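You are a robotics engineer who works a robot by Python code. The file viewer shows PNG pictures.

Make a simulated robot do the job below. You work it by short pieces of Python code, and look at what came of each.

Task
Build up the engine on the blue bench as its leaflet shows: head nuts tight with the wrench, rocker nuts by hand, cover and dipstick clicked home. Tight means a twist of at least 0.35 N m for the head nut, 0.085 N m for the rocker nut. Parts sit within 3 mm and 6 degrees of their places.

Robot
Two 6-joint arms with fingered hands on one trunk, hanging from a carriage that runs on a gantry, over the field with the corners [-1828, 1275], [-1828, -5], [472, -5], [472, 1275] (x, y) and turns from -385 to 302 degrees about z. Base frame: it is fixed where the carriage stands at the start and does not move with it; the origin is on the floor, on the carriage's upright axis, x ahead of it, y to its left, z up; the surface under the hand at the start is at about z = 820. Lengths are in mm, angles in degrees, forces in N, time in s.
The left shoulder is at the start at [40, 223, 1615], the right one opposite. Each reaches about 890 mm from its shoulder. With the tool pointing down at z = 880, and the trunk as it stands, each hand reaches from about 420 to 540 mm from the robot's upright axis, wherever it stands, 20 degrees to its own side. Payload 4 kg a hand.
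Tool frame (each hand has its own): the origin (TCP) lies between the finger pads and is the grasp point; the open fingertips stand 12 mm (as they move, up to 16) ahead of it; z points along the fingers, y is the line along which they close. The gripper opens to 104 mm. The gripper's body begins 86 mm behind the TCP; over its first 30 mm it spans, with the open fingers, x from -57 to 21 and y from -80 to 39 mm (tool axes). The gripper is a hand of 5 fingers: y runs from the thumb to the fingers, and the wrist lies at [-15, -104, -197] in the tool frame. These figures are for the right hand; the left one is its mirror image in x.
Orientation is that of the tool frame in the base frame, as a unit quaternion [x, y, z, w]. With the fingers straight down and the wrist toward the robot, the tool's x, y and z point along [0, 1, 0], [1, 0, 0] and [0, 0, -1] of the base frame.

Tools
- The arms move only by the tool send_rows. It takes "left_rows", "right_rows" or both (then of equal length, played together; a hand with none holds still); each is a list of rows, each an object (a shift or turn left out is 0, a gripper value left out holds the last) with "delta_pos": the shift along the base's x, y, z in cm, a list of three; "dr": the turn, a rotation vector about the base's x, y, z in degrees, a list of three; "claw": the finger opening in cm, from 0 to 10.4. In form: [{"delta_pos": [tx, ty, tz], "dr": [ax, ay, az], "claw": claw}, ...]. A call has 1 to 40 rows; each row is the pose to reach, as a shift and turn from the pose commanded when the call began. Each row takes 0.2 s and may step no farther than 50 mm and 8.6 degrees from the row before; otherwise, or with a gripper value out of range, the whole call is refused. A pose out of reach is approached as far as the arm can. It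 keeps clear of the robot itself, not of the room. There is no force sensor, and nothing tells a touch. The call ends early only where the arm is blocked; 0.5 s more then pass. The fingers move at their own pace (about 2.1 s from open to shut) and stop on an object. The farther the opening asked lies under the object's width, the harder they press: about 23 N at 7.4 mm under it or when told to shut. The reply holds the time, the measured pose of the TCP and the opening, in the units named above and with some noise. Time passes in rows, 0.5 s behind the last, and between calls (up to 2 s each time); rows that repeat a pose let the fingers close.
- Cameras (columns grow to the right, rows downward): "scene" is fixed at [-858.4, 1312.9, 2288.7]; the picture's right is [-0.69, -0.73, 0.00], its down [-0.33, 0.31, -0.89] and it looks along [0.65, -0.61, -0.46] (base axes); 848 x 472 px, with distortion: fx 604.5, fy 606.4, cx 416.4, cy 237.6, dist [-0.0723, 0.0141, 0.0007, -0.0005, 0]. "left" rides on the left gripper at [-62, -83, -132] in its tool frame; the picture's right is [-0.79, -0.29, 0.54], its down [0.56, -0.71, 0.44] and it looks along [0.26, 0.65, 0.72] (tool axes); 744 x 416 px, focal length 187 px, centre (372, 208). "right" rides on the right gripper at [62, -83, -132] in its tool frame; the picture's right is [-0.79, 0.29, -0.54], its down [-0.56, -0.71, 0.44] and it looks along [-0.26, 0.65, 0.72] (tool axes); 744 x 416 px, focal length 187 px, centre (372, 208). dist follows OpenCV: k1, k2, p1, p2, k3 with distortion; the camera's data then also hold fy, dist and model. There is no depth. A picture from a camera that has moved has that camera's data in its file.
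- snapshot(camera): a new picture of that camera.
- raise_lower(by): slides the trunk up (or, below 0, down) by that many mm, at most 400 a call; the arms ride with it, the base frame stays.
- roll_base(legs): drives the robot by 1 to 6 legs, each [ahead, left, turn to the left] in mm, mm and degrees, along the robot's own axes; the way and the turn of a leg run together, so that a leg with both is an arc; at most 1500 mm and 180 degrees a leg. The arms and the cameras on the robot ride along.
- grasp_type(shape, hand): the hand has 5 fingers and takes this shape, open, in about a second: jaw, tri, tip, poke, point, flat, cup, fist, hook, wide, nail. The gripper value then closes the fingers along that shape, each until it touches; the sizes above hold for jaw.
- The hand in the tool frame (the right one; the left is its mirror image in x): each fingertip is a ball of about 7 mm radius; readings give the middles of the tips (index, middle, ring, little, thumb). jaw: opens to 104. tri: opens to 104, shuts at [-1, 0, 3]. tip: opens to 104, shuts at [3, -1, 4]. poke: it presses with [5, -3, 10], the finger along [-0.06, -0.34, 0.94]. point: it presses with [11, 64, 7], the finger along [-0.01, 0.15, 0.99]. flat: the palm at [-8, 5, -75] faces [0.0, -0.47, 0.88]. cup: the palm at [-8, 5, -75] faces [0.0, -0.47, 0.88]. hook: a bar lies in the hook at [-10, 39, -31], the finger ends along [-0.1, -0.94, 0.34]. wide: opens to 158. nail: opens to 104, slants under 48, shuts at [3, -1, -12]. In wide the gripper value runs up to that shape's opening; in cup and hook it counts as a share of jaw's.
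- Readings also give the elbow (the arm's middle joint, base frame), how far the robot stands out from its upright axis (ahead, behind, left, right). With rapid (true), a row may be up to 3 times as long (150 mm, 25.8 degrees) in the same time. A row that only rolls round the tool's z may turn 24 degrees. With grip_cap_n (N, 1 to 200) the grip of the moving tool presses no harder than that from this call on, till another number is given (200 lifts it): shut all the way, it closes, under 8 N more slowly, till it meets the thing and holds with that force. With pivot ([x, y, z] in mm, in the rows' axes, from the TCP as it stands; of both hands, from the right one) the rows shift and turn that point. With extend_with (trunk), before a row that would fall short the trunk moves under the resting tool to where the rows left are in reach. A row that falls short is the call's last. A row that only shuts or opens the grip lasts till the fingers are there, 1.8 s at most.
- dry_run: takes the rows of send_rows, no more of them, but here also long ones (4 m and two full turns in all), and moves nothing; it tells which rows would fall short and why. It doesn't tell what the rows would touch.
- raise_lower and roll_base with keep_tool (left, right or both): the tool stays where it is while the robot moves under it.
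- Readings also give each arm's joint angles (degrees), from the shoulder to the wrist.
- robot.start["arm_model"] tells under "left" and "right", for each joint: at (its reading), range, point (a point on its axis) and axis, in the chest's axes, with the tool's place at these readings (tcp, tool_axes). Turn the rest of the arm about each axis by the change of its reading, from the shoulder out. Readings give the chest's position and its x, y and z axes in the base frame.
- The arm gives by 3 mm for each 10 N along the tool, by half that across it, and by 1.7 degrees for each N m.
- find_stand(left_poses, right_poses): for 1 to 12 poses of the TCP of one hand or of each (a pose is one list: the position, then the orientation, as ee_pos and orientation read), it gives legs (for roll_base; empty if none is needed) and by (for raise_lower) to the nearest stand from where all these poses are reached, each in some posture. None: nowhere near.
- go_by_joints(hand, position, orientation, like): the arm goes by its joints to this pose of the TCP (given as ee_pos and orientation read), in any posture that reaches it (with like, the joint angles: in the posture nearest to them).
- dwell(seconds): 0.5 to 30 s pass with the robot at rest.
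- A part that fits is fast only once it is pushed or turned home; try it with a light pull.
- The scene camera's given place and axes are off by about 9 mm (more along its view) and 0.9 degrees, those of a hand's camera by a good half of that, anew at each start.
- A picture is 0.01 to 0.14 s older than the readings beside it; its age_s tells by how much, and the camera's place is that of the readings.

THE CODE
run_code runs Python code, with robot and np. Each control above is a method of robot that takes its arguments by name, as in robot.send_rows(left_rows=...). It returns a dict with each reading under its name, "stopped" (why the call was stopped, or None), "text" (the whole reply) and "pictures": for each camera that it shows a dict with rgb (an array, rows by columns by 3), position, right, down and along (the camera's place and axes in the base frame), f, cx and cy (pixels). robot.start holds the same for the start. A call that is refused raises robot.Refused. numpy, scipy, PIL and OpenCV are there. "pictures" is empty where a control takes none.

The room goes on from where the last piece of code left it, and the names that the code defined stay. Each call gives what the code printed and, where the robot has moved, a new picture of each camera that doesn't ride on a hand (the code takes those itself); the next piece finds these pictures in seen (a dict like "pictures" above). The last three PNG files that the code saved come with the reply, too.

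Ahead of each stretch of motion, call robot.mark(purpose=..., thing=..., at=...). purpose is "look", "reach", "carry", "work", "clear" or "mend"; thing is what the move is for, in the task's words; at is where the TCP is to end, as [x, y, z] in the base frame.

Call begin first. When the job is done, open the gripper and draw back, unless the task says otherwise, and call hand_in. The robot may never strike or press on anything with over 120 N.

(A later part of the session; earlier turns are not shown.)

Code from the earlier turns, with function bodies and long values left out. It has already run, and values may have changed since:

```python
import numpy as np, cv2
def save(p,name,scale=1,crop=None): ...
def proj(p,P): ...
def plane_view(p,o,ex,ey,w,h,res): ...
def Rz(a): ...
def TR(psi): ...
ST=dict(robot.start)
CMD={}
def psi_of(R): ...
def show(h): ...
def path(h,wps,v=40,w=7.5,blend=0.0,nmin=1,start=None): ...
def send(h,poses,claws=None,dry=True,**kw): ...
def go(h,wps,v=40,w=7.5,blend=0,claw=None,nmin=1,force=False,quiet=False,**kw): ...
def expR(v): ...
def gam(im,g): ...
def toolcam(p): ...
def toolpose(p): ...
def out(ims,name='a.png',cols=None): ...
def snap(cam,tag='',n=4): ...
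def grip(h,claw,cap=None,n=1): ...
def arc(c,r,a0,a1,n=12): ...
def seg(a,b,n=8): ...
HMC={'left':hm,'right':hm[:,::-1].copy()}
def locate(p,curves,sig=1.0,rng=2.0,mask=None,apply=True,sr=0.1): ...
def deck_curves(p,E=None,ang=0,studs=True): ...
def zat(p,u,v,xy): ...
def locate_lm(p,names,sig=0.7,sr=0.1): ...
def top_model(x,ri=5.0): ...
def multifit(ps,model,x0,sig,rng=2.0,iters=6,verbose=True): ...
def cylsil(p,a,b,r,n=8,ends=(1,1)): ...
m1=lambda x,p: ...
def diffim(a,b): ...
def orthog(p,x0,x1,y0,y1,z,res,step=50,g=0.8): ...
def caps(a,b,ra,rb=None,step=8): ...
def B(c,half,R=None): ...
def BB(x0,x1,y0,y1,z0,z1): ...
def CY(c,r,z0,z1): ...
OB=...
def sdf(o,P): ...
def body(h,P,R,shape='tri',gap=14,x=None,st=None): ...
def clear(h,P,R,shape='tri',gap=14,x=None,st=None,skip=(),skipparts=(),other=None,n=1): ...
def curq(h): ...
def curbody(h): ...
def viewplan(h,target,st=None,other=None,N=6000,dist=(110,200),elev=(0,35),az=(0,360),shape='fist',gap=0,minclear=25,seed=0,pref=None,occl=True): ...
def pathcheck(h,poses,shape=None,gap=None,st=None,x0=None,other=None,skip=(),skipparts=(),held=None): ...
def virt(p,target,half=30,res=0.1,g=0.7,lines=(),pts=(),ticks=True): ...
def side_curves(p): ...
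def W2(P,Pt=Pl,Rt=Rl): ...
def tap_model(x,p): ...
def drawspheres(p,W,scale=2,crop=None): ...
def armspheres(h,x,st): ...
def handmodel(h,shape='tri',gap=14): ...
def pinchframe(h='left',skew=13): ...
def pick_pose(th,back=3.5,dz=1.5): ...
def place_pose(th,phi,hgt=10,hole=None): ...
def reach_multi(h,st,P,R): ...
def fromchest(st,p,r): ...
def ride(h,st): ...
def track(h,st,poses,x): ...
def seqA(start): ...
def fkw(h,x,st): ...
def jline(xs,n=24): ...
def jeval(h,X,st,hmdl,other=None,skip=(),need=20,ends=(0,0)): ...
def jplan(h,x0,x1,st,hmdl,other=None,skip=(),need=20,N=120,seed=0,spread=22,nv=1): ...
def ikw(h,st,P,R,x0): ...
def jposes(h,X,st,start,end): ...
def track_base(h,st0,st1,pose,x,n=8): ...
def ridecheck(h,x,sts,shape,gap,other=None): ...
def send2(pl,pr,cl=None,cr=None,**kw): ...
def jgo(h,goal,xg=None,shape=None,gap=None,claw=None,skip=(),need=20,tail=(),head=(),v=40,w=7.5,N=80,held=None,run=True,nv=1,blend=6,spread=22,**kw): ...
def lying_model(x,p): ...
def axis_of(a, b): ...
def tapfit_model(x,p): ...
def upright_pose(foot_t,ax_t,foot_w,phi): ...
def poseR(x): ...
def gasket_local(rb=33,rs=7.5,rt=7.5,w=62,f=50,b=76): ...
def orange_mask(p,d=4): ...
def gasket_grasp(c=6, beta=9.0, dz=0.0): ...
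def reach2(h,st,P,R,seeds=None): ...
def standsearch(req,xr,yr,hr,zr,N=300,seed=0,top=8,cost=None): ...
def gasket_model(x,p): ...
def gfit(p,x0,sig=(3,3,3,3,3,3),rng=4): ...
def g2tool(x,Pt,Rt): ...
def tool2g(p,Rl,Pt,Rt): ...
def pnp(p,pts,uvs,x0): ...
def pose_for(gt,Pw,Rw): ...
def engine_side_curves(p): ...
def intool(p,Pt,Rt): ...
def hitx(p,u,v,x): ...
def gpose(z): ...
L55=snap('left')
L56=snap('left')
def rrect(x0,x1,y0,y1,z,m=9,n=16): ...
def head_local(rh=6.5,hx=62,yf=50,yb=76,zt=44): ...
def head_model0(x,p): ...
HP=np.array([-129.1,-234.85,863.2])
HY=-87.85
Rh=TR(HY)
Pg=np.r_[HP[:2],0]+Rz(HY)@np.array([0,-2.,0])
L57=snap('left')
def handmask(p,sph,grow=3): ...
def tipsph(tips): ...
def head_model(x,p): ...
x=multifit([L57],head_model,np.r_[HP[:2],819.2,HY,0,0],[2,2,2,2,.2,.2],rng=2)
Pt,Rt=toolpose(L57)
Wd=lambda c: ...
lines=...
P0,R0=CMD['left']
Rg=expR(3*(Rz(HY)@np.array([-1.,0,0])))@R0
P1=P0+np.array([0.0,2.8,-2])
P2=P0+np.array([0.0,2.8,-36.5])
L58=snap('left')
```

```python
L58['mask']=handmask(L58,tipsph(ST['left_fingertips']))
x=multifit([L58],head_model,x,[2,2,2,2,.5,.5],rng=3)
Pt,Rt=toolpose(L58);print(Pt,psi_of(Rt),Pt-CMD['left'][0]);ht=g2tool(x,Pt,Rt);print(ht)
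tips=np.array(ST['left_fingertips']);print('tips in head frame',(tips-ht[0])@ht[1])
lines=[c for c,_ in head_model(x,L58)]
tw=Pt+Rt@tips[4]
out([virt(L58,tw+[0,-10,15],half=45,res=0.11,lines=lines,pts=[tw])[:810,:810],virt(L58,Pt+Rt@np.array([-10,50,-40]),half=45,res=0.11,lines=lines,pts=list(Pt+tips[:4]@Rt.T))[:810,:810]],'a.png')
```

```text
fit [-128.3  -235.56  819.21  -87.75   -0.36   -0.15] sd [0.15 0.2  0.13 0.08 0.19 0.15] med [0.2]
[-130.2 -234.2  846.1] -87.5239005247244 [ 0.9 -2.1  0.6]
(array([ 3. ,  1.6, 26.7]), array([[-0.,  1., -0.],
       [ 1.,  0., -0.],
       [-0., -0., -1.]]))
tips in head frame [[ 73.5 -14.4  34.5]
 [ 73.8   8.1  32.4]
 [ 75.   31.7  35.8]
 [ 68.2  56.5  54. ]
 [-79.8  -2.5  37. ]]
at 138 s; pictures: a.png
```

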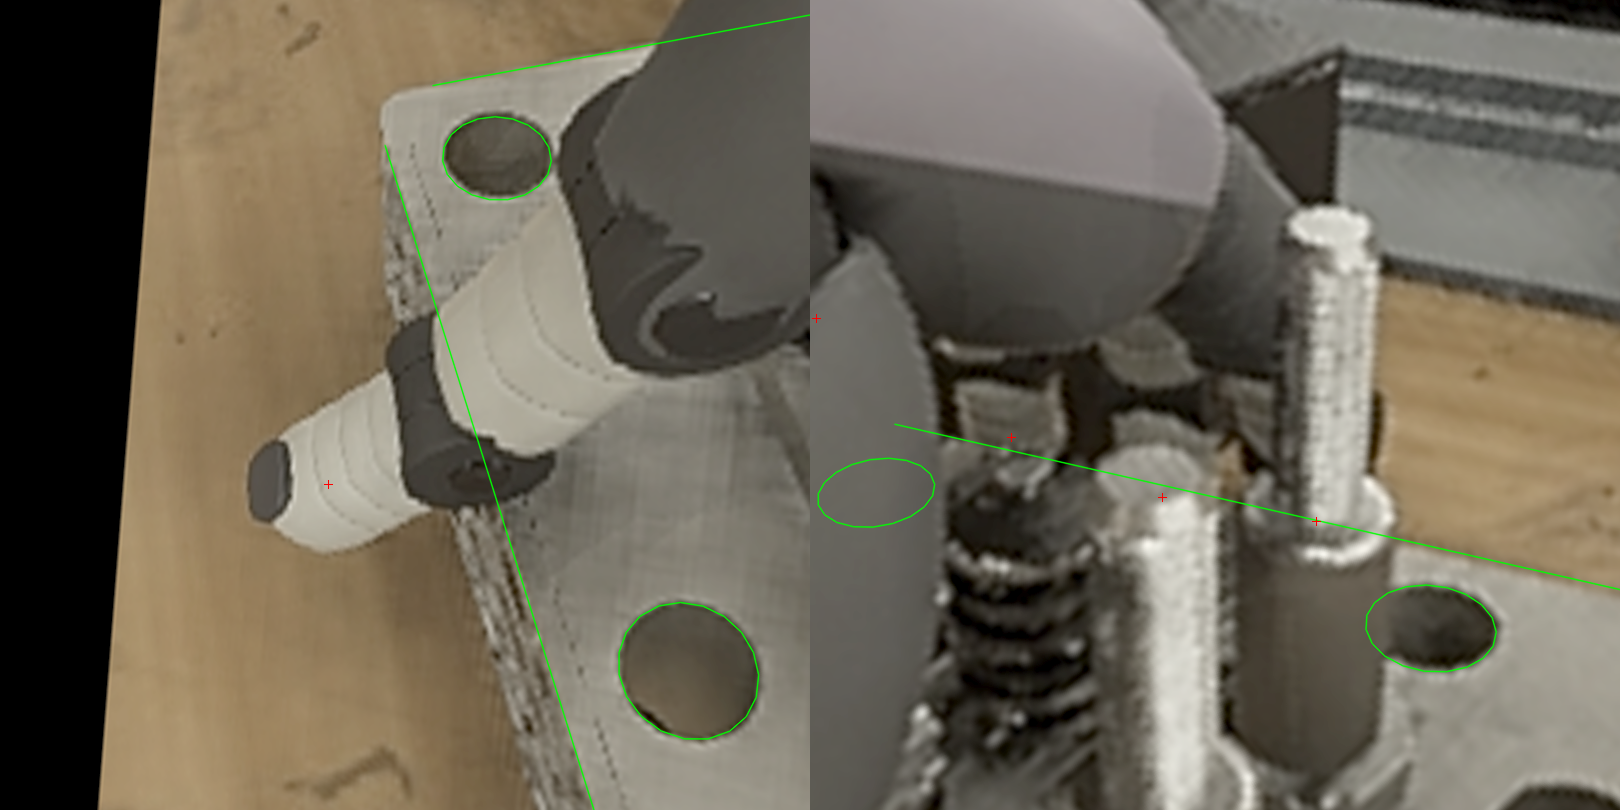

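```python
def sidemap(p,x=-2,y0=-100,y1=20,z0=-110,z1=30,res=0.2,lines=()):
    q=toolcam(p);im=gam(plane_view(q,[x,y0,z0],[0,1,0],[0,0,1],y1-y0,z1-z0,res),0.7).copy()
    for y in range(y0,y1,10):
        cv2.putText(im,str(y),(int((y-y0)/res)-10,12),0,0.35,(255,255,0),1)
        for z in range(z0,z1,10): cv2.drawMarker(im,(int((y-y0)/res),int((z-z0)/res)),(0,255,255),cv2.MARKER_CROSS,4,1)
    for z in range(z0,z1,10): cv2.putText(im,str(z),(2,int((z-z0)/res)+4),0,0.35,(255,255,0),1)
    for L in lines: cv2.polylines(im,[np.round((np.array(L)-[y0,z0])/res).astype(np.int32)],False,(0,255,0),1,cv2.LINE_AA)
    return im
out([sidemap(L56),sidemap(L58,lines=[[(-60.4,26),(-60.4,-17.3),(20,-17.3)]]),sidemap(L55)],'a.png')
for nm,uvs in dict(valveR=None).items(): pass
```

```text
at 138 s; pictures: a.png
```

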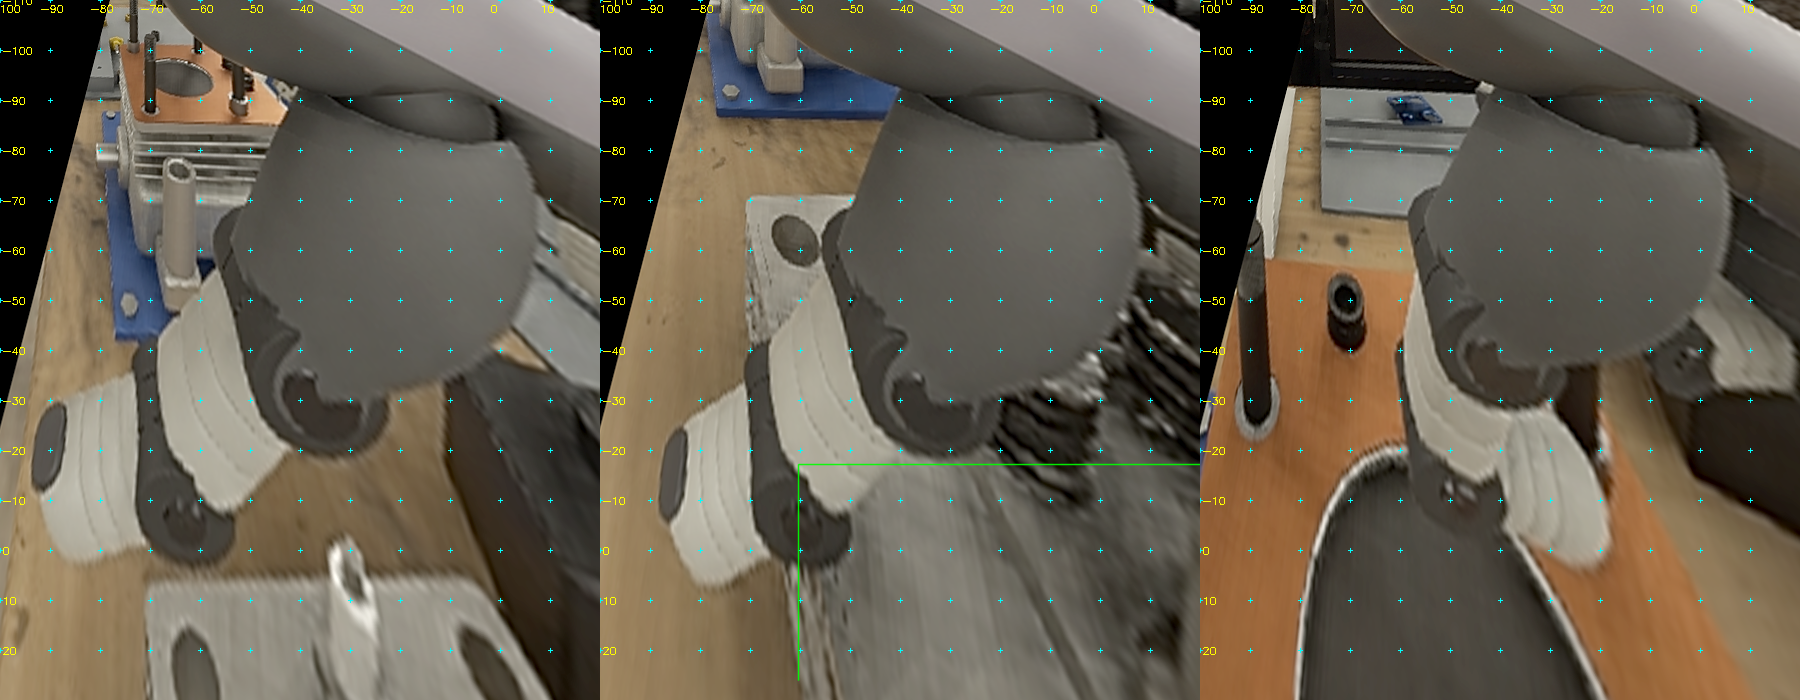

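```python
Hc=x[:3].copy();RH=poseR(x)
P0,R0=CMD['left']
# pitch about the head's y axis so that the finger side sinks
yh=Rz(HY)@np.array([0,1.,0]);R1=expR(4*yh)@R0
print('finger side z change',(R1-R0)[2,1]*70)
assert (R1-R0)[2,1]<0
P1=P0+np.array([0,5.5,-1.5])
poses=path('left',[(P1,R1)],v=4,w=2.5,nmin=3)
send('left',poses,[146]*len(poses));show('left');print(ST['left_fingertips'])
L59=snap('left');L59['mask']=handmask(L59,tipsph(ST['left_fingertips']))
x=multifit([L59],head_model,x,[2,2,2,2,.5,.5],rng=3)
Pt,Rt=toolpose(L59);ht=g2tool(x,Pt,Rt);print(ht[0]);tips=np.array(ST['left_fingertips']);print('tips in head frame',(tips-ht[0])@ht[1])
save(L59,'a.png',2)
```

```text
finger side z change -4.882953162088771
left t 139.5 P [-132.9 -227.7  842.6] err [-1.8 -1.1 -1.4] rerr [-0.  -0.1  0.2] psi -87.6 tilt 4.9 gap 144.0 q [-10.8   0.2  86.9  11.5 -44.5 -14.8]
[[-13.1, 78.8, -10.3], [9.8, 80.7, -10.0], [33.2, 79.8, -13.7], [58.8, 73.5, -33.2], [-0.3, -80.5, -10.8]]
fit [-129.53 -235.05  818.72  -87.81   -0.36   -0.19] sd [0.15 0.21 0.13 0.08 0.19 0.16] med [0.14]
[ 4.   9.1 22.7]
tips in head frame [[ 72.1 -15.3  28.5]
 [ 73.8   7.6  27. ]
 [ 73.   31.1  29.7]
 [ 68.   57.6  48.4]
 [-86.8  -3.1  40.2]]
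at 139 s; pictures: scene, a.png
```

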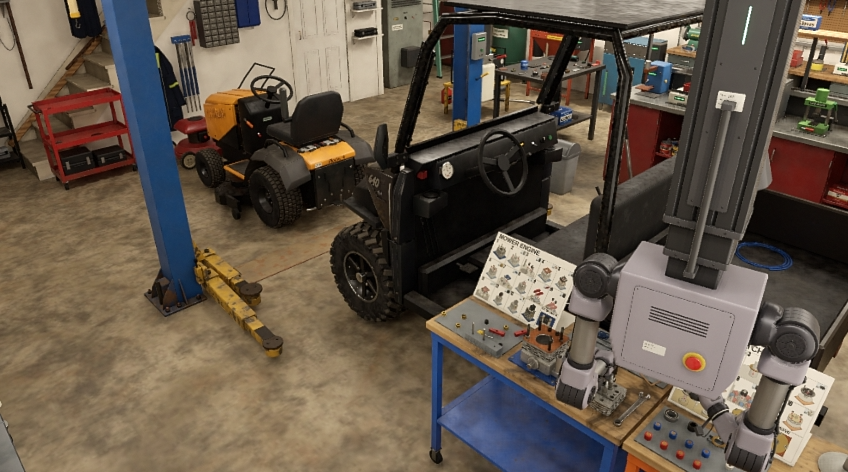

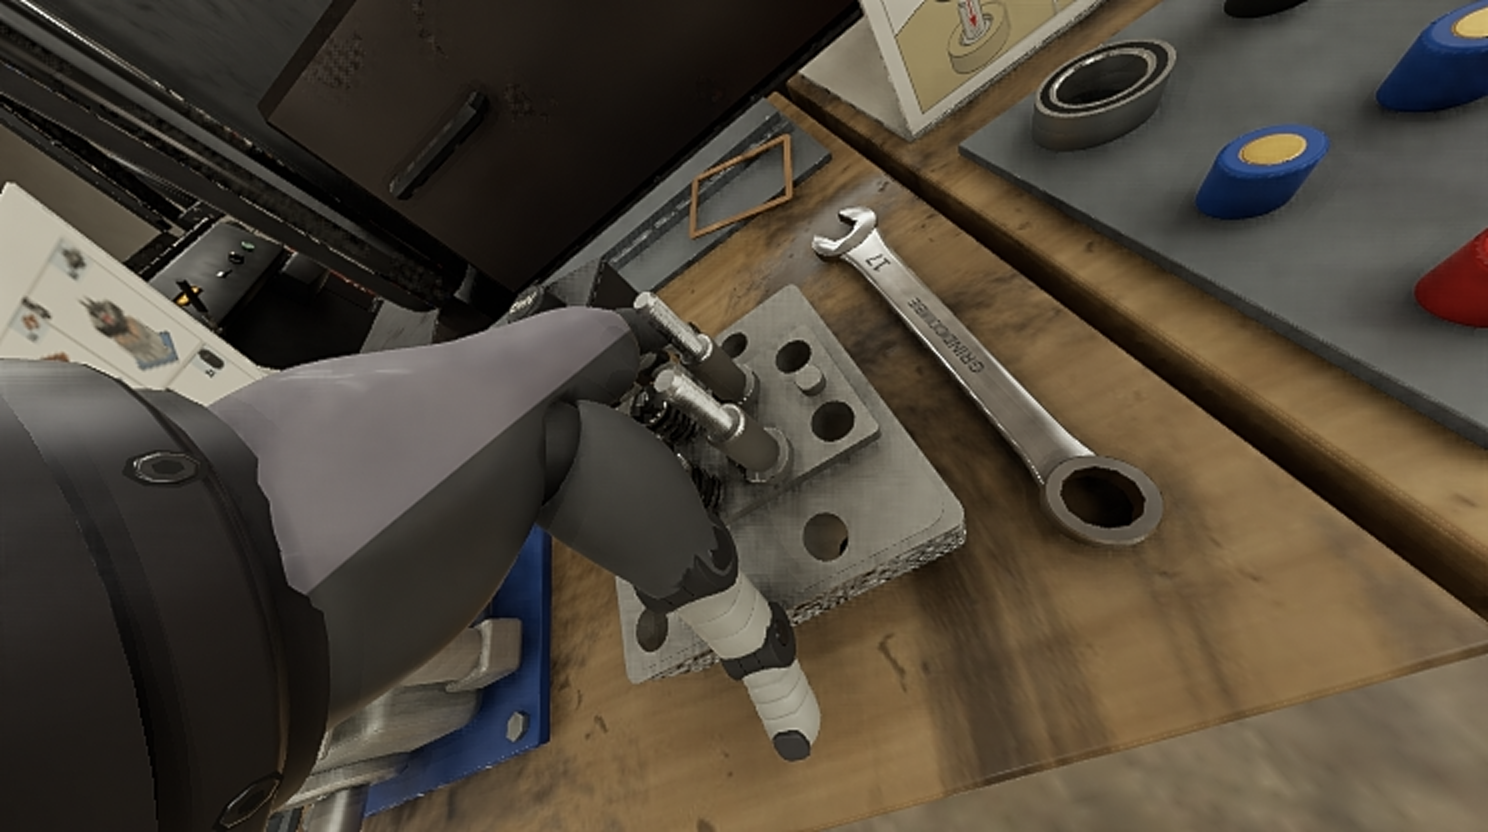

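```python
grip('left',100,cap=200,n=1);show('left');print(ST['left_fingertips'])
L60=snap('left');L60['mask']=handmask(L60,tipsph(ST['left_fingertips']))
x=multifit([L60],head_model,x,[4,4,2,2,.5,.5],rng=5)
Pt,Rt=toolpose(L60);ht=g2tool(x,Pt,Rt);print(ht[0]);tips=np.array(ST['left_fingertips']);print('tips in head frame',(tips-ht[0])@ht[1])
save(L60,'a.png',2)
```

```text
gap 129.2 tips [[-12.8, 70.8, -5.1], [9.8, 68.2, -0.4], [0.2, -74.0, -4.9]] t 140.4
left t 140.4 P [-130.1 -233.   845. ] err [ 1.  -6.4  1. ] rerr [-0.4 -0.1  0. ] psi -87.7 tilt 4.6 gap 129.2 q [-10.6   0.2  87.   11.4 -44.4 -14.9]
[[-12.8, 70.8, -5.1], [9.8, 68.2, -0.4], [32.1, 68.1, -3.5], [55.6, 56.6, -19.5], [0.2, -74.0, -4.9]]
fit [-128.42 -233.88  818.67  -87.47   -0.25   -0.2 ] sd [0.15 0.18 0.13 0.07 0.2  0.16] med [0.15]
[ 3.3  2.6 25.7]
tips in head frame [[ 70.  -14.8  27. ]
 [ 67.1   7.5  21.4]
 [ 67.2  29.9  23.5]
 [ 56.8  54.2  39.1]
 [-74.5  -1.5  35.6]]
at 141 s; pictures: scene, a.png
```

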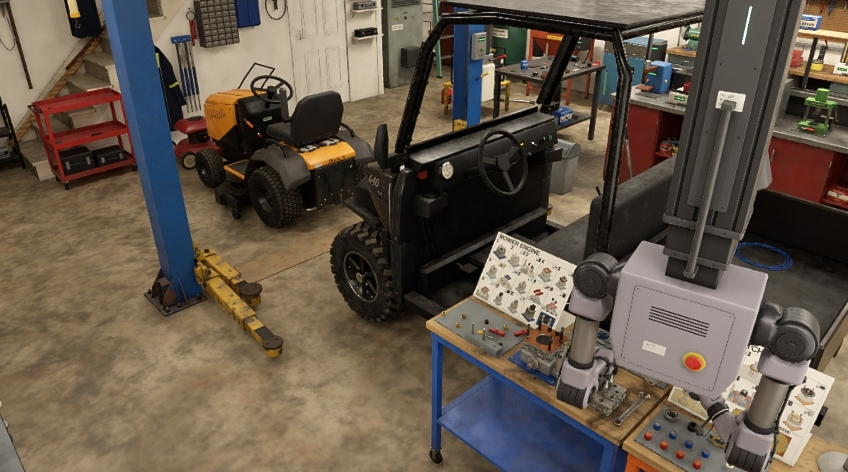

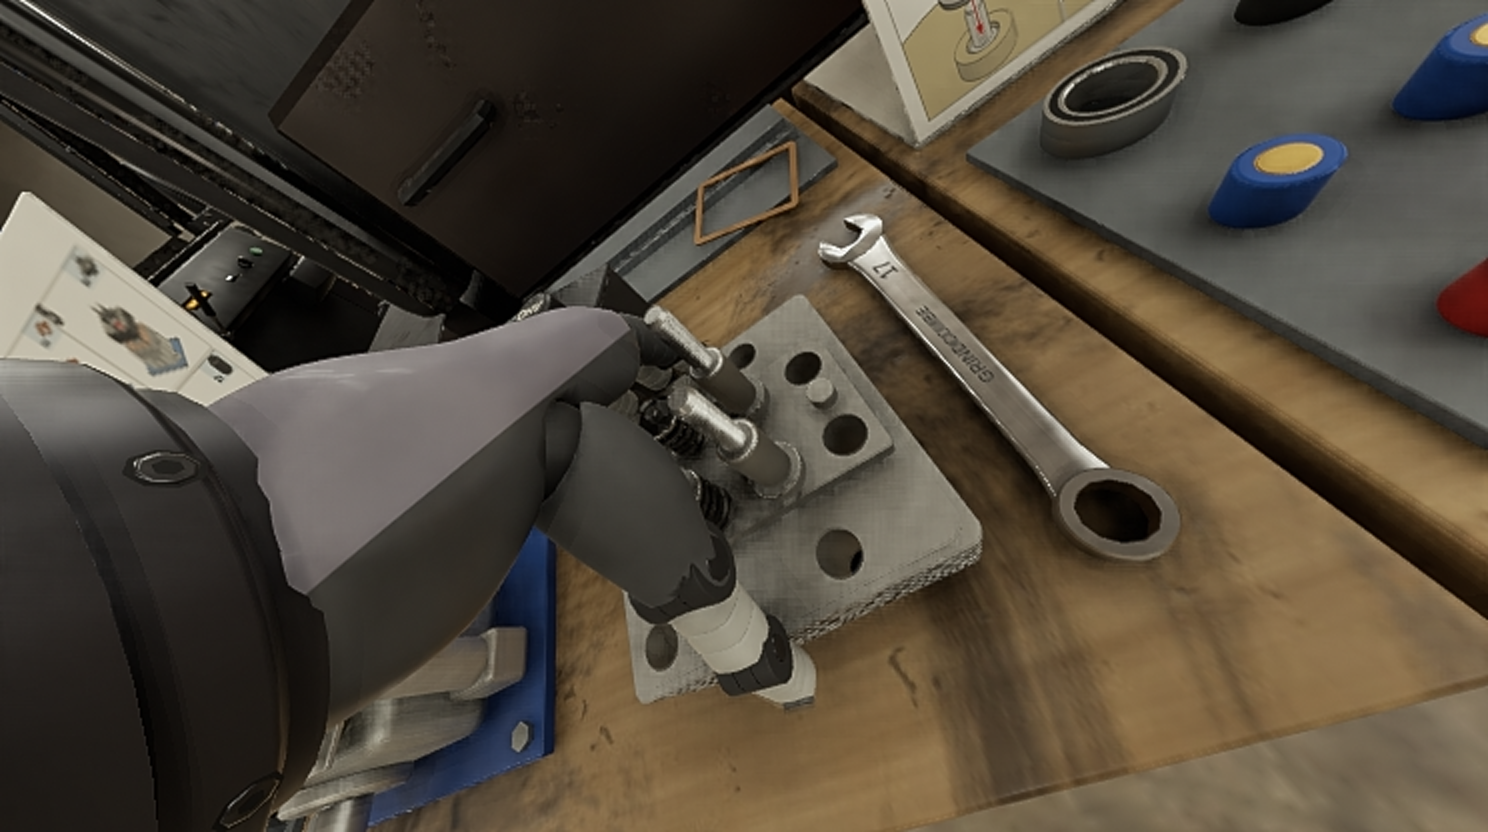

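```python
robot.mark(purpose='carry',thing='cylinder head',at=[116.0,-239.0,962.0])
P0,R0=CMD['left']
go('left',[(P0+[0.5,-4,2],R0),(P0+[0.5,-4,16],R0)],v=5,blend=1)
print(ST['left_fingertips'])
def headfit(p,x0,sig=(3,3,3,2,3,3),rng=4):
    p['mask']=handmask(p,tipsph(ST['left_fingertips']))
    x=multifit([p],head_model,x0,sig,rng=rng)
    Pt,Rt=toolpose(p);ht=g2tool(x,Pt,Rt);tips=np.array(ST['left_fingertips']);print('head in tool',ht[0],'tips in head frame',np.round((tips-ht[0])@ht[1],1).tolist())
    return x,ht
L61=snap('left');save(L61,'a.png',2)
x,ht1=headfit(L61,tool2g(*ht,*toolpose(L61)))
```

```text
left t 142.1 P [-131.7 -231.7  857.7] err [-1.1 -1.1 -2.3] rerr [ 0.2 -0.1  0.1] psi -87.6 tilt 5.1 gap 111.2 q [-10.9   0.1  89.9  10.7 -47.4 -13.9]
[[-12.6, 64.5, -0.2], [10.1, 62.6, 3.0], [32.0, 63.1, -2.3], [54.3, 51.9, -17.3], [-0.3, -65.7, -1.2]]
fit [-129.39 -232.02  828.57  -87.5    -0.29   -0.41] sd [0.28 0.35 0.24 0.11 0.41 0.35] med [0.33]
head in tool [ 4.5  3.3 28.4] tips in head frame [[63.4, -16.0, 24.2], [61.2, 6.5, 20.1], [62.1, 28.7, 24.4], [52.2, 51.7, 39.2], [-66.3, -3.2, 35.4]]
at 142 s; pictures: scene, a.png
```

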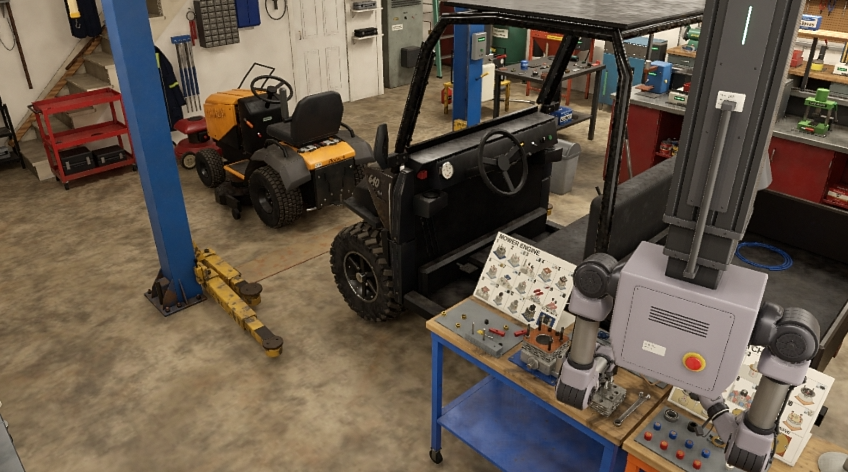

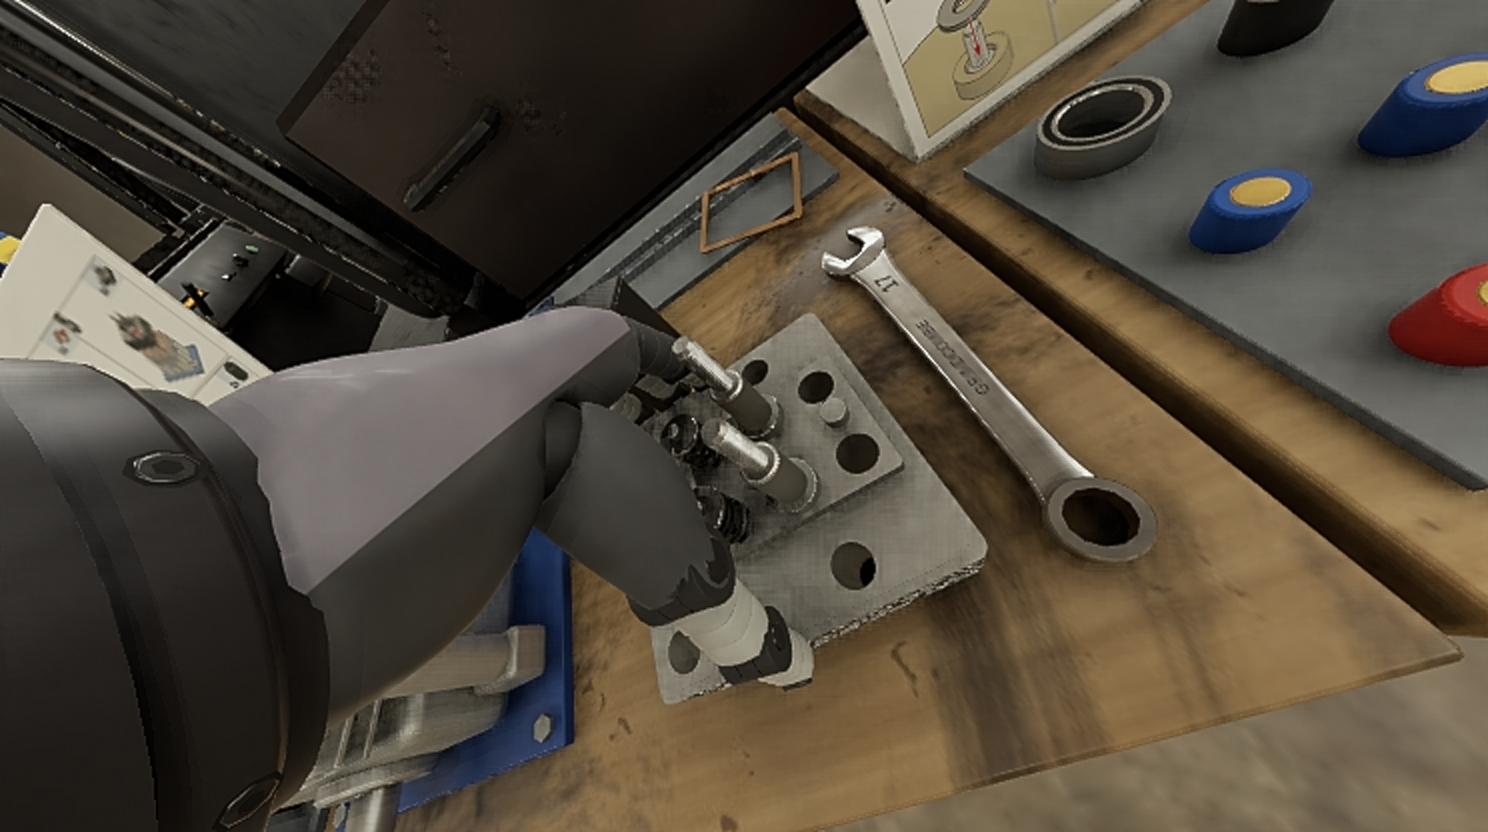

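```python
xA,htA=headfit(L61,np.r_[-128.5,-234,819,-87.5,0,0],rng=4)
xA,htA=headfit(L61,xA,rng=2)
lines=[c for c,_ in head_model(xA,L61)]
out([virt(L61,[-140,-225,870],half=90,res=0.18,lines=lines)],'a.png')
```

```text
fit [-129.07 -229.32  821.33  -87.61    1.77    0.15] sd [0.26 0.24 0.31 0.08 0.36 0.21] med [0.12]
head in tool [ 5.3  1.2 35.8] tips in head frame [[65.8, -15.2, 32.7], [63.6, 7.2, 27.7], [64.5, 29.4, 31.2], [54.4, 53.0, 45.1], [-64.0, -2.3, 42.1]]
fit [-128.86 -229.25  821.59  -87.63    2.1     0.21] sd [0.28 0.23 0.35 0.08 0.41 0.21] med [0.16]
head in tool [ 5.5  1.1 35.6] tips in head frame [[65.8, -15.2, 32.6], [63.7, 7.1, 27.5], [64.5, 29.4, 30.8], [54.4, 53.0, 44.6], [-64.0, -2.3, 41.8]]
at 142 s; pictures: a.png
```

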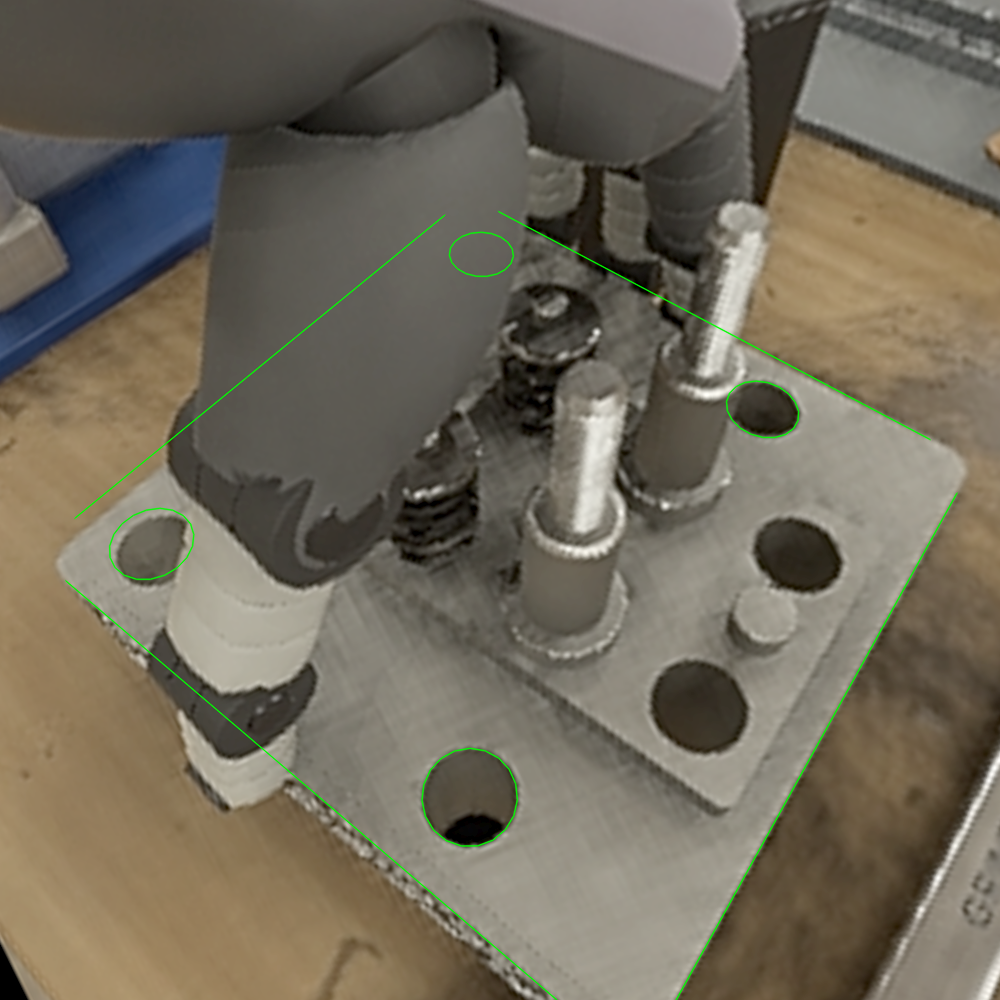

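```python
robot.mark(purpose='mend',thing='cylinder head',at=[-131.0,-229.0,852.0])
Pt,Rt=toolpose(L61);off=CMD['left'][0]-Pt;print(off)
P0,R0=CMD['left']
Hw=np.array([-128.9,-229.4,819.0])
Ptg=Hw-Rg@np.array([5.0,1.1,33.3])+off-[0,0,1.0];print(P0,Ptg)
poses=[(P0+[0,0,-4],R0)]+path('left',[(Ptg,Rg)],v=4,w=2,nmin=3,start=(P0+[0,0,-4],R0))
send('left',poses,[100]+[126]*(len(poses)-1));show('left');print(ST['left_fingertips'])
L62=snap('left');save(L62,'a.png',2)
x,ht=headfit(L62,np.r_[Hw,-87.6,0,0],rng=3)
```

```text
[1.9 0.4 2.6]
[-130.6 -230.6  860. ] [-130.3 -228.   854.2]
left t 143.6 P [-130.4 -228.2  853.4] err [-0.1 -0.2 -0.8] rerr [ 0.5 -0.   0.1] psi -87.7 tilt 3.0 gap 130.5 q [-12.9   0.7  89.8  13.2 -41.8 -15.9]
[[-13.0, 73.3, -7.6], [9.3, 70.1, -3.5], [32.2, 69.7, -6.4], [56.8, 59.2, -21.1], [0.4, -71.9, -4.1]]
fit [-127.05 -229.62  820.85  -87.55    2.6    -0.07] sd [0.19 0.23 0.23 0.08 0.28 0.17] med [0.1]
head in tool [ 4.6  1.7 30.8] tips in head frame [[71.9, -14.2, 39.3], [68.7, 7.7, 33.1], [68.4, 30.7, 33.8], [58.2, 56.7, 46.2], [-73.3, -0.5, 35.7]]
at 144 s; pictures: scene, a.png
```

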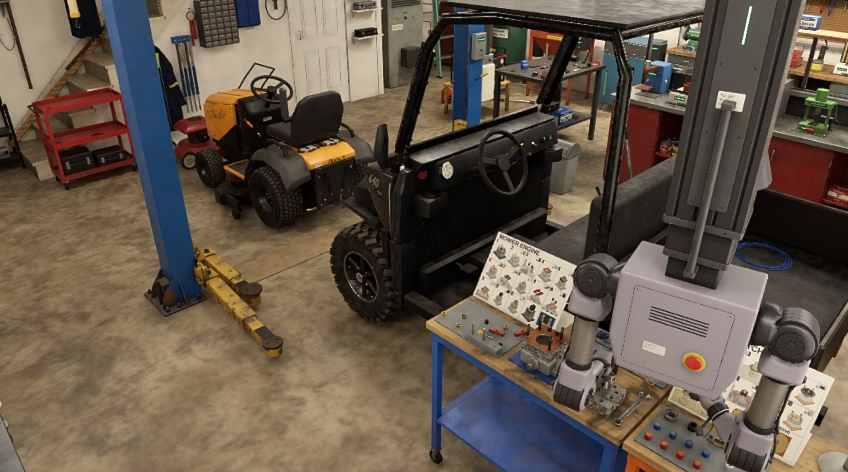

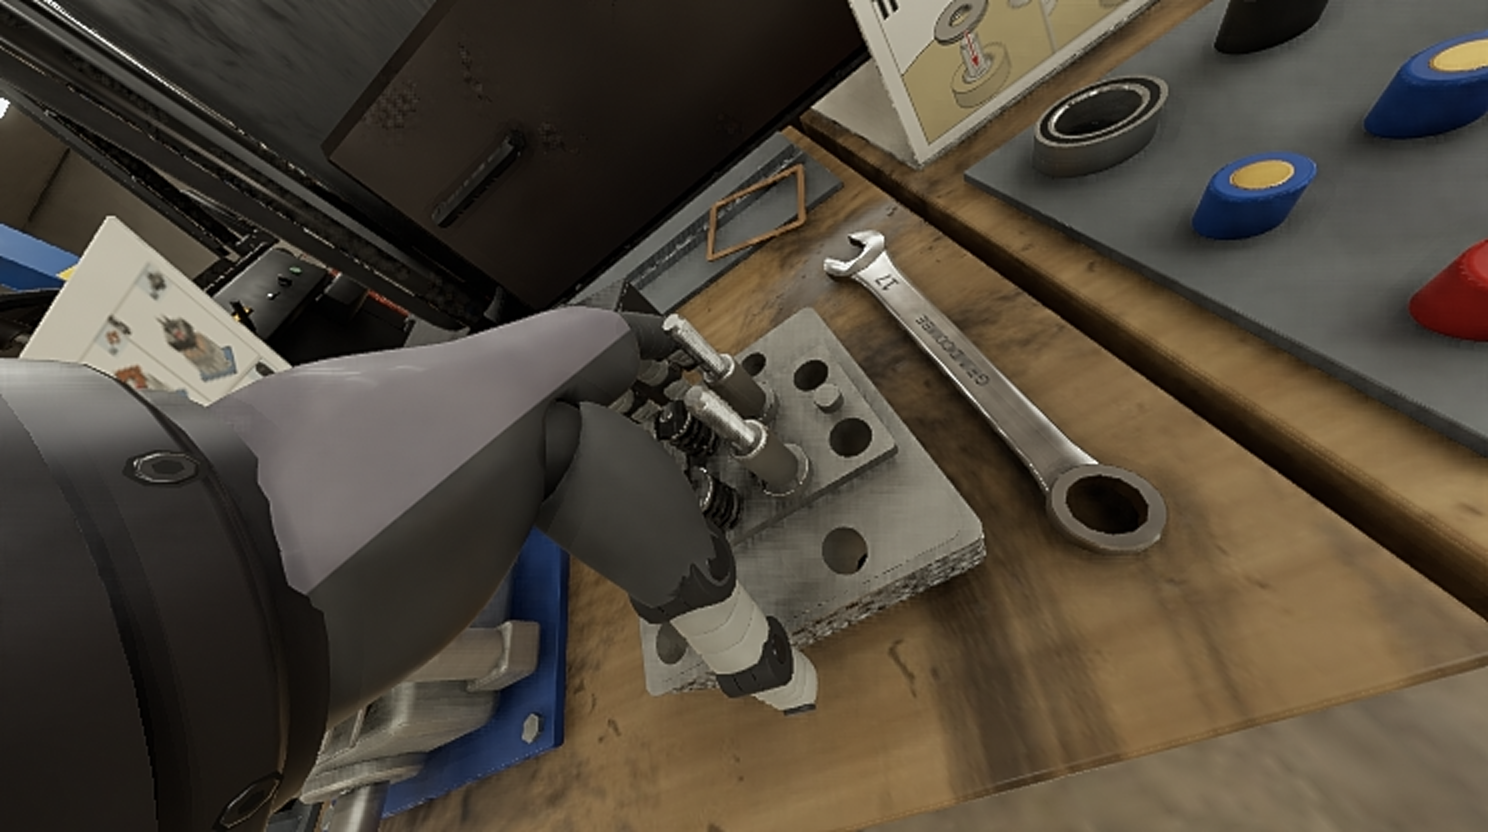

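```python
L63=snap('left')
x,ht=headfit(L63,x,rng=2)
x2,_=headfit(L63,np.r_[-128,-231,819,-87.6,0,0],sig=(3,3,.2,2,.1,.1),rng=3)
print(L63['meas'][0],L63['cmd'][0],toolpose(L63)[0])
out([virt(L63,[-140,-225,870],half=85,res=0.2,lines=[c for c,_ in head_model(x,L63)]),virt(L63,[-140,-225,870],half=85,res=0.2,lines=[c for c,_ in head_model(x2,L63)])],'a.png')
Sx=snap('scene');save(Sx,'b.png',6,crop=(540,340,680,450))
```

```text
fit [-127.08 -229.63  820.8   -87.55    2.58   -0.05] sd [0.2  0.23 0.23 0.08 0.29 0.17] med [0.1]
head in tool [ 4.5  1.7 30.8] tips in head frame [[71.9, -14.1, 39.3], [68.7, 7.7, 33.2], [68.4, 30.8, 33.9], [58.1, 56.7, 46.3], [-73.3, -0.5, 35.7]]
fit [-128.8  -229.7   818.96  -87.58    0.04   -0.03] sd [0.09 0.14 0.14 0.09 0.09 0.09] med [0.19]
head in tool [ 2.9  1.7 32.7] tips in head frame [[71.9, -14.1, 40.5], [68.7, 8.0, 35.3], [68.4, 31.0, 37.1], [58.1, 56.3, 50.6], [-73.3, -0.4, 37.5]]
[-130.4 -228.2  853.4] [-130.3 -228.   854.2] [-130.1 -228.3  851.8]
at 144 s; pictures: a.png, b.png
```

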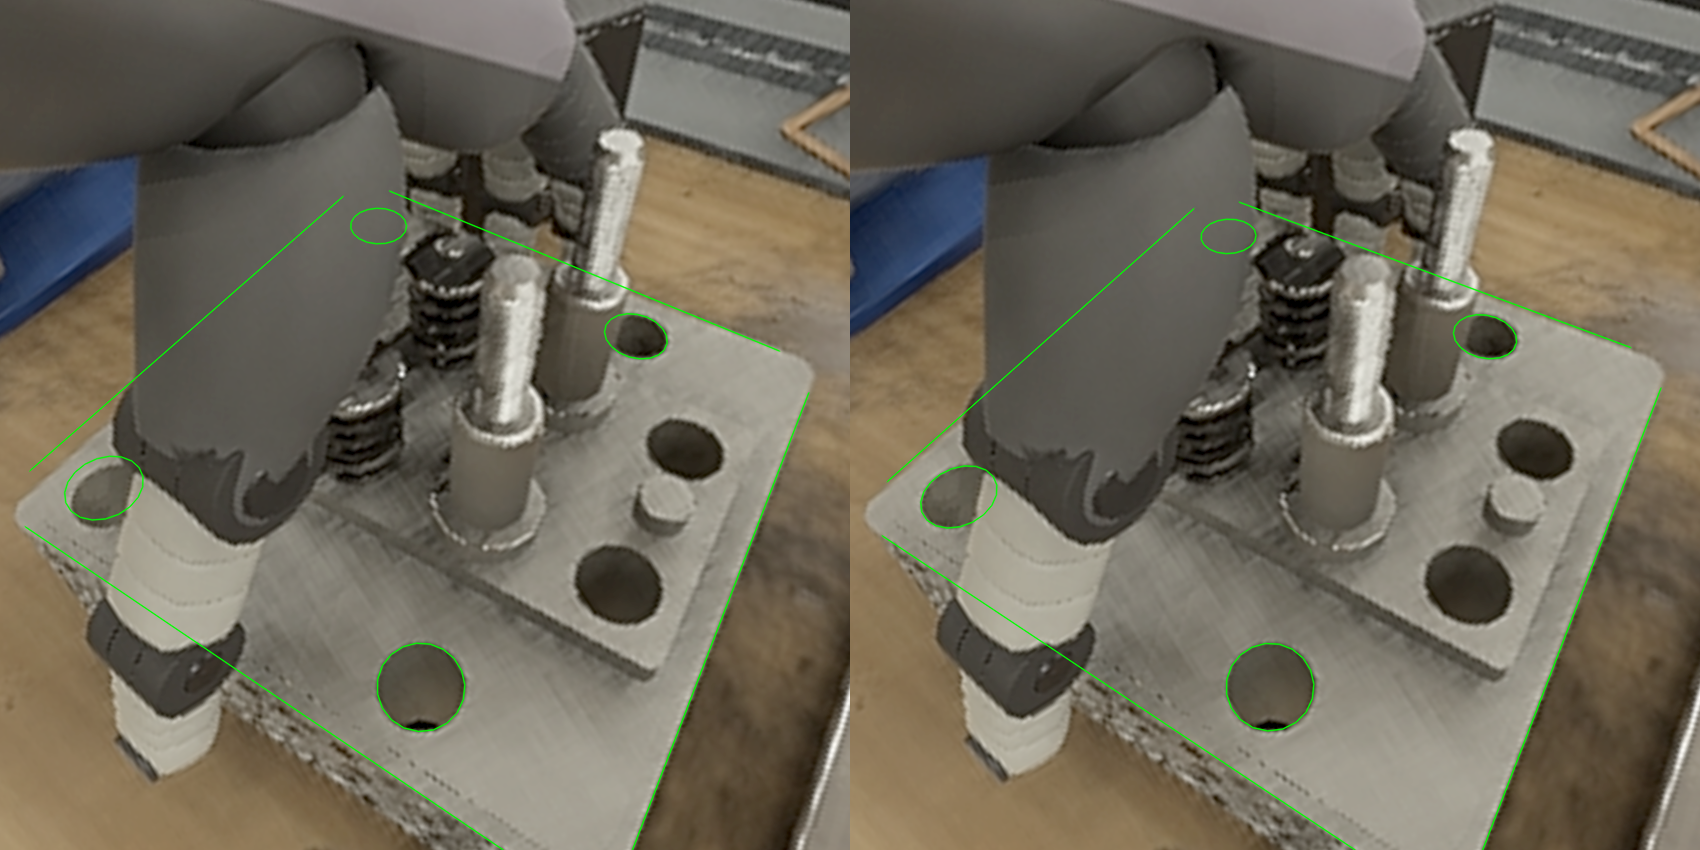

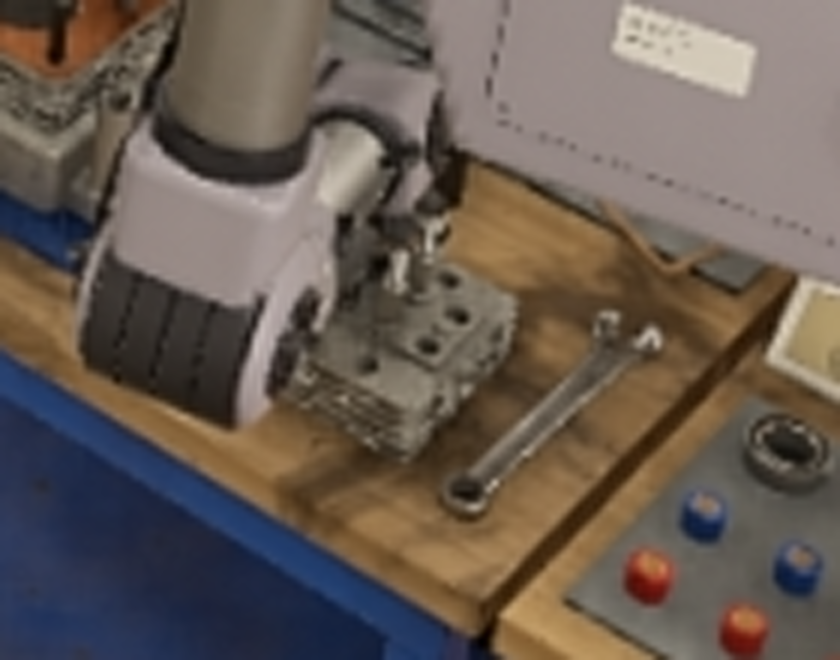

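```python
def head_model(x,p,q=(17,57.5,49,7.3,16.2,30.6,109,4.0)):
    R=poseR(x);cs=head_local(7.3,62.05,50.8,75.2)+[arc([sx*q[0],-q[1],q[2]],q[3],0,360,20) for sx in(1,-1)]
    cs=[(x[:3]+c@R.T,0) for c in cs]
    cam=R.T@(p['position']-x[:3])
    for sx in(1,-1):
        c=np.array([sx*q[4],-q[5],0]);d=cam[:2]-c[:2];D=np.linalg.norm(d);a=np.arctan2(d[1],d[0]);b=np.arccos(q[7]/D)
        for s in(1,-1):
            e=c+q[7]*np.array([np.cos(a+s*b),np.sin(a+s*b),0]);cs.append((x[:3]+seg(e+[0,0,90],e+[0,0,105],8)@R.T,0))
    return cs
def tipsph(tips):
    tips=np.array(tips);t=tips[4]
    return np.vstack([caps(t,(0,-62,-22),6,7),caps((0,-62,-22),(-3,-44,-48),7,9)])
L57['mask']=handmask(L57,tipsph([[0,0,0]]*4+[[0.5,-76.6,-7.2]]),1)
fixed={id(L56):np.r_[-129.08,-234.75,819.3,-87.82,0,0],id(L57):np.r_[-128.85,-235.92,818.42,-87.79,0,0],id(L63):x2}
qq=multifit([L56,L57,L63],lambda q,p:head_model(fixed[id(p)],p,q),(17,57.5,49,7.3,16.2,30.6,109,4.0),[1,1,1,.5,1,1,.01,.3],rng=1.5)
HQ=tuple(qq);_hmod=head_model
head_model=lambda x,p:_hmod(x,p,HQ)
def headfit(p,x0,sig=(3,3,3,2,3,3),rng=3):
    p['mask']=handmask(p,tipsph(ST['left_fingertips']),1)
    x=multifit([p],head_model,x0,sig,rng=rng)
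    Pt,Rt=toolpose(p);ht=g2tool(x,Pt,Rt);tips=np.array(ST['left_fingertips']);print('head in tool',ht[0],'tips in head frame',np.round((tips-ht[0])@ht[1],1).tolist())
    return x,ht
x,ht=headfit(L63,x2)
grip('left',100,n=1);show('left')
L64=snap('left');x,ht=headfit(L64,x)
out([virt(L64,[-140,-225,870],half=85,res=0.2,lines=[c for c,_ in head_model(x,L64)])],'a.png')
```

```text
fit [ 17.    57.15  50.24   7.51  16.95  31.21 109.     3.88] sd [0.05 0.05 0.08 0.03 0.18 0.08 0.01 0.08] med [0.1  0.11 0.1 ]
fit [-128.7  -229.87  818.92  -87.6     0.16   -0.19] sd [0.1  0.14 0.11 0.06 0.1  0.13] med [0.14]
head in tool [ 3.   1.9 32.8] tips in head frame [[71.8, -14.1, 40.4], [68.6, 8.0, 35.2], [68.3, 31.0, 36.9], [58.1, 56.4, 50.4], [-73.4, -0.4, 37.7]]
gap 114.4 tips [[-12.1, 64.0, -0.8], [10.2, 62.1, 2.5], [0.6, -65.2, -1.7]] t 144.9
left t 144.9 P [-130.1 -229.6  854.7] err [ 0.2 -1.6  0.5] rerr [ 0.3 -0.4 -0.1] psi -87.9 tilt 2.6 gap 114.4 q [-12.8   0.7  90.   13.  -42.  -15.9]
fit [-129.4  -229.99  819.36  -87.49    0.15   -0.04] sd [0.11 0.14 0.11 0.06 0.11 0.13] med [0.11]
head in tool [ 2.6  0.  34.6] tips in head frame [[64.2, -13.3, 35.5], [62.4, 8.9, 31.1], [64.2, 30.7, 34.6], [53.4, 53.5, 48.3], [-64.9, 0.1, 36.9]]
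at 145 s; pictures: scene, a.png
```

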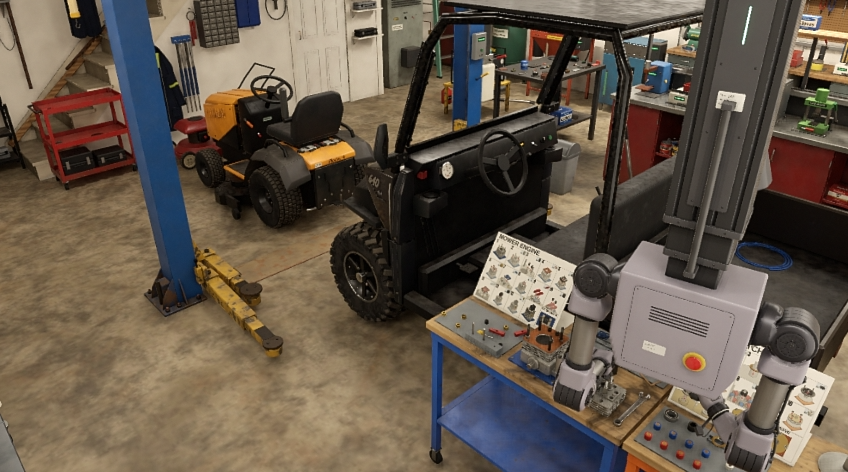

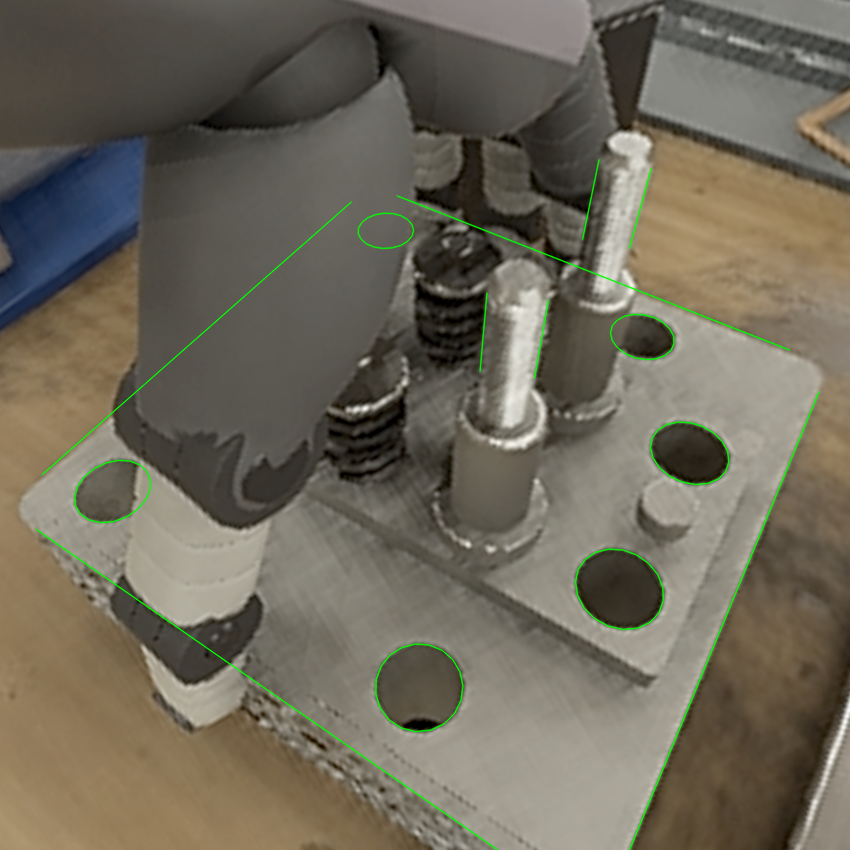

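```python
robot.mark(purpose='carry',thing='cylinder head',at=[116.0,-239.0,970.0])
P0,R0=CMD['left']
go('left',[(P0+[0,0,16],R0)],v=6)
L65=snap('left');x,ht=headfit(L65,tool2g(*ht,*toolpose(L65)),rng=4)
out([virt(L65,[-140,-225,880],half=85,res=0.2,lines=[c for c,_ in head_model(x,L65)])],'a.png')
```

```text
left t 146.9 P [-130.9 -228.3  868.5] err [-0.6 -0.3 -1.7] rerr [ 0.4 -0.4  0. ] psi -87.8 tilt 2.7 gap 110.0 q [-13.7   0.7  93.4  12.5 -44.3 -15.1]
fit [-124.52 -229.99  829.8   -87.45    7.83    1.06] sd [0.09 0.15 0.13 0.06 0.08 0.14] med [0.21]
head in tool [ 8.   0.7 37.6] tips in head frame [[63.4, -12.8, 42.9], [63.2, 7.7, 34.3], [64.0, 30.0, 35.8], [51.1, 54.7, 46.2], [-63.8, -1.1, 38.2]]
at 147 s; pictures: scene, a.png
```

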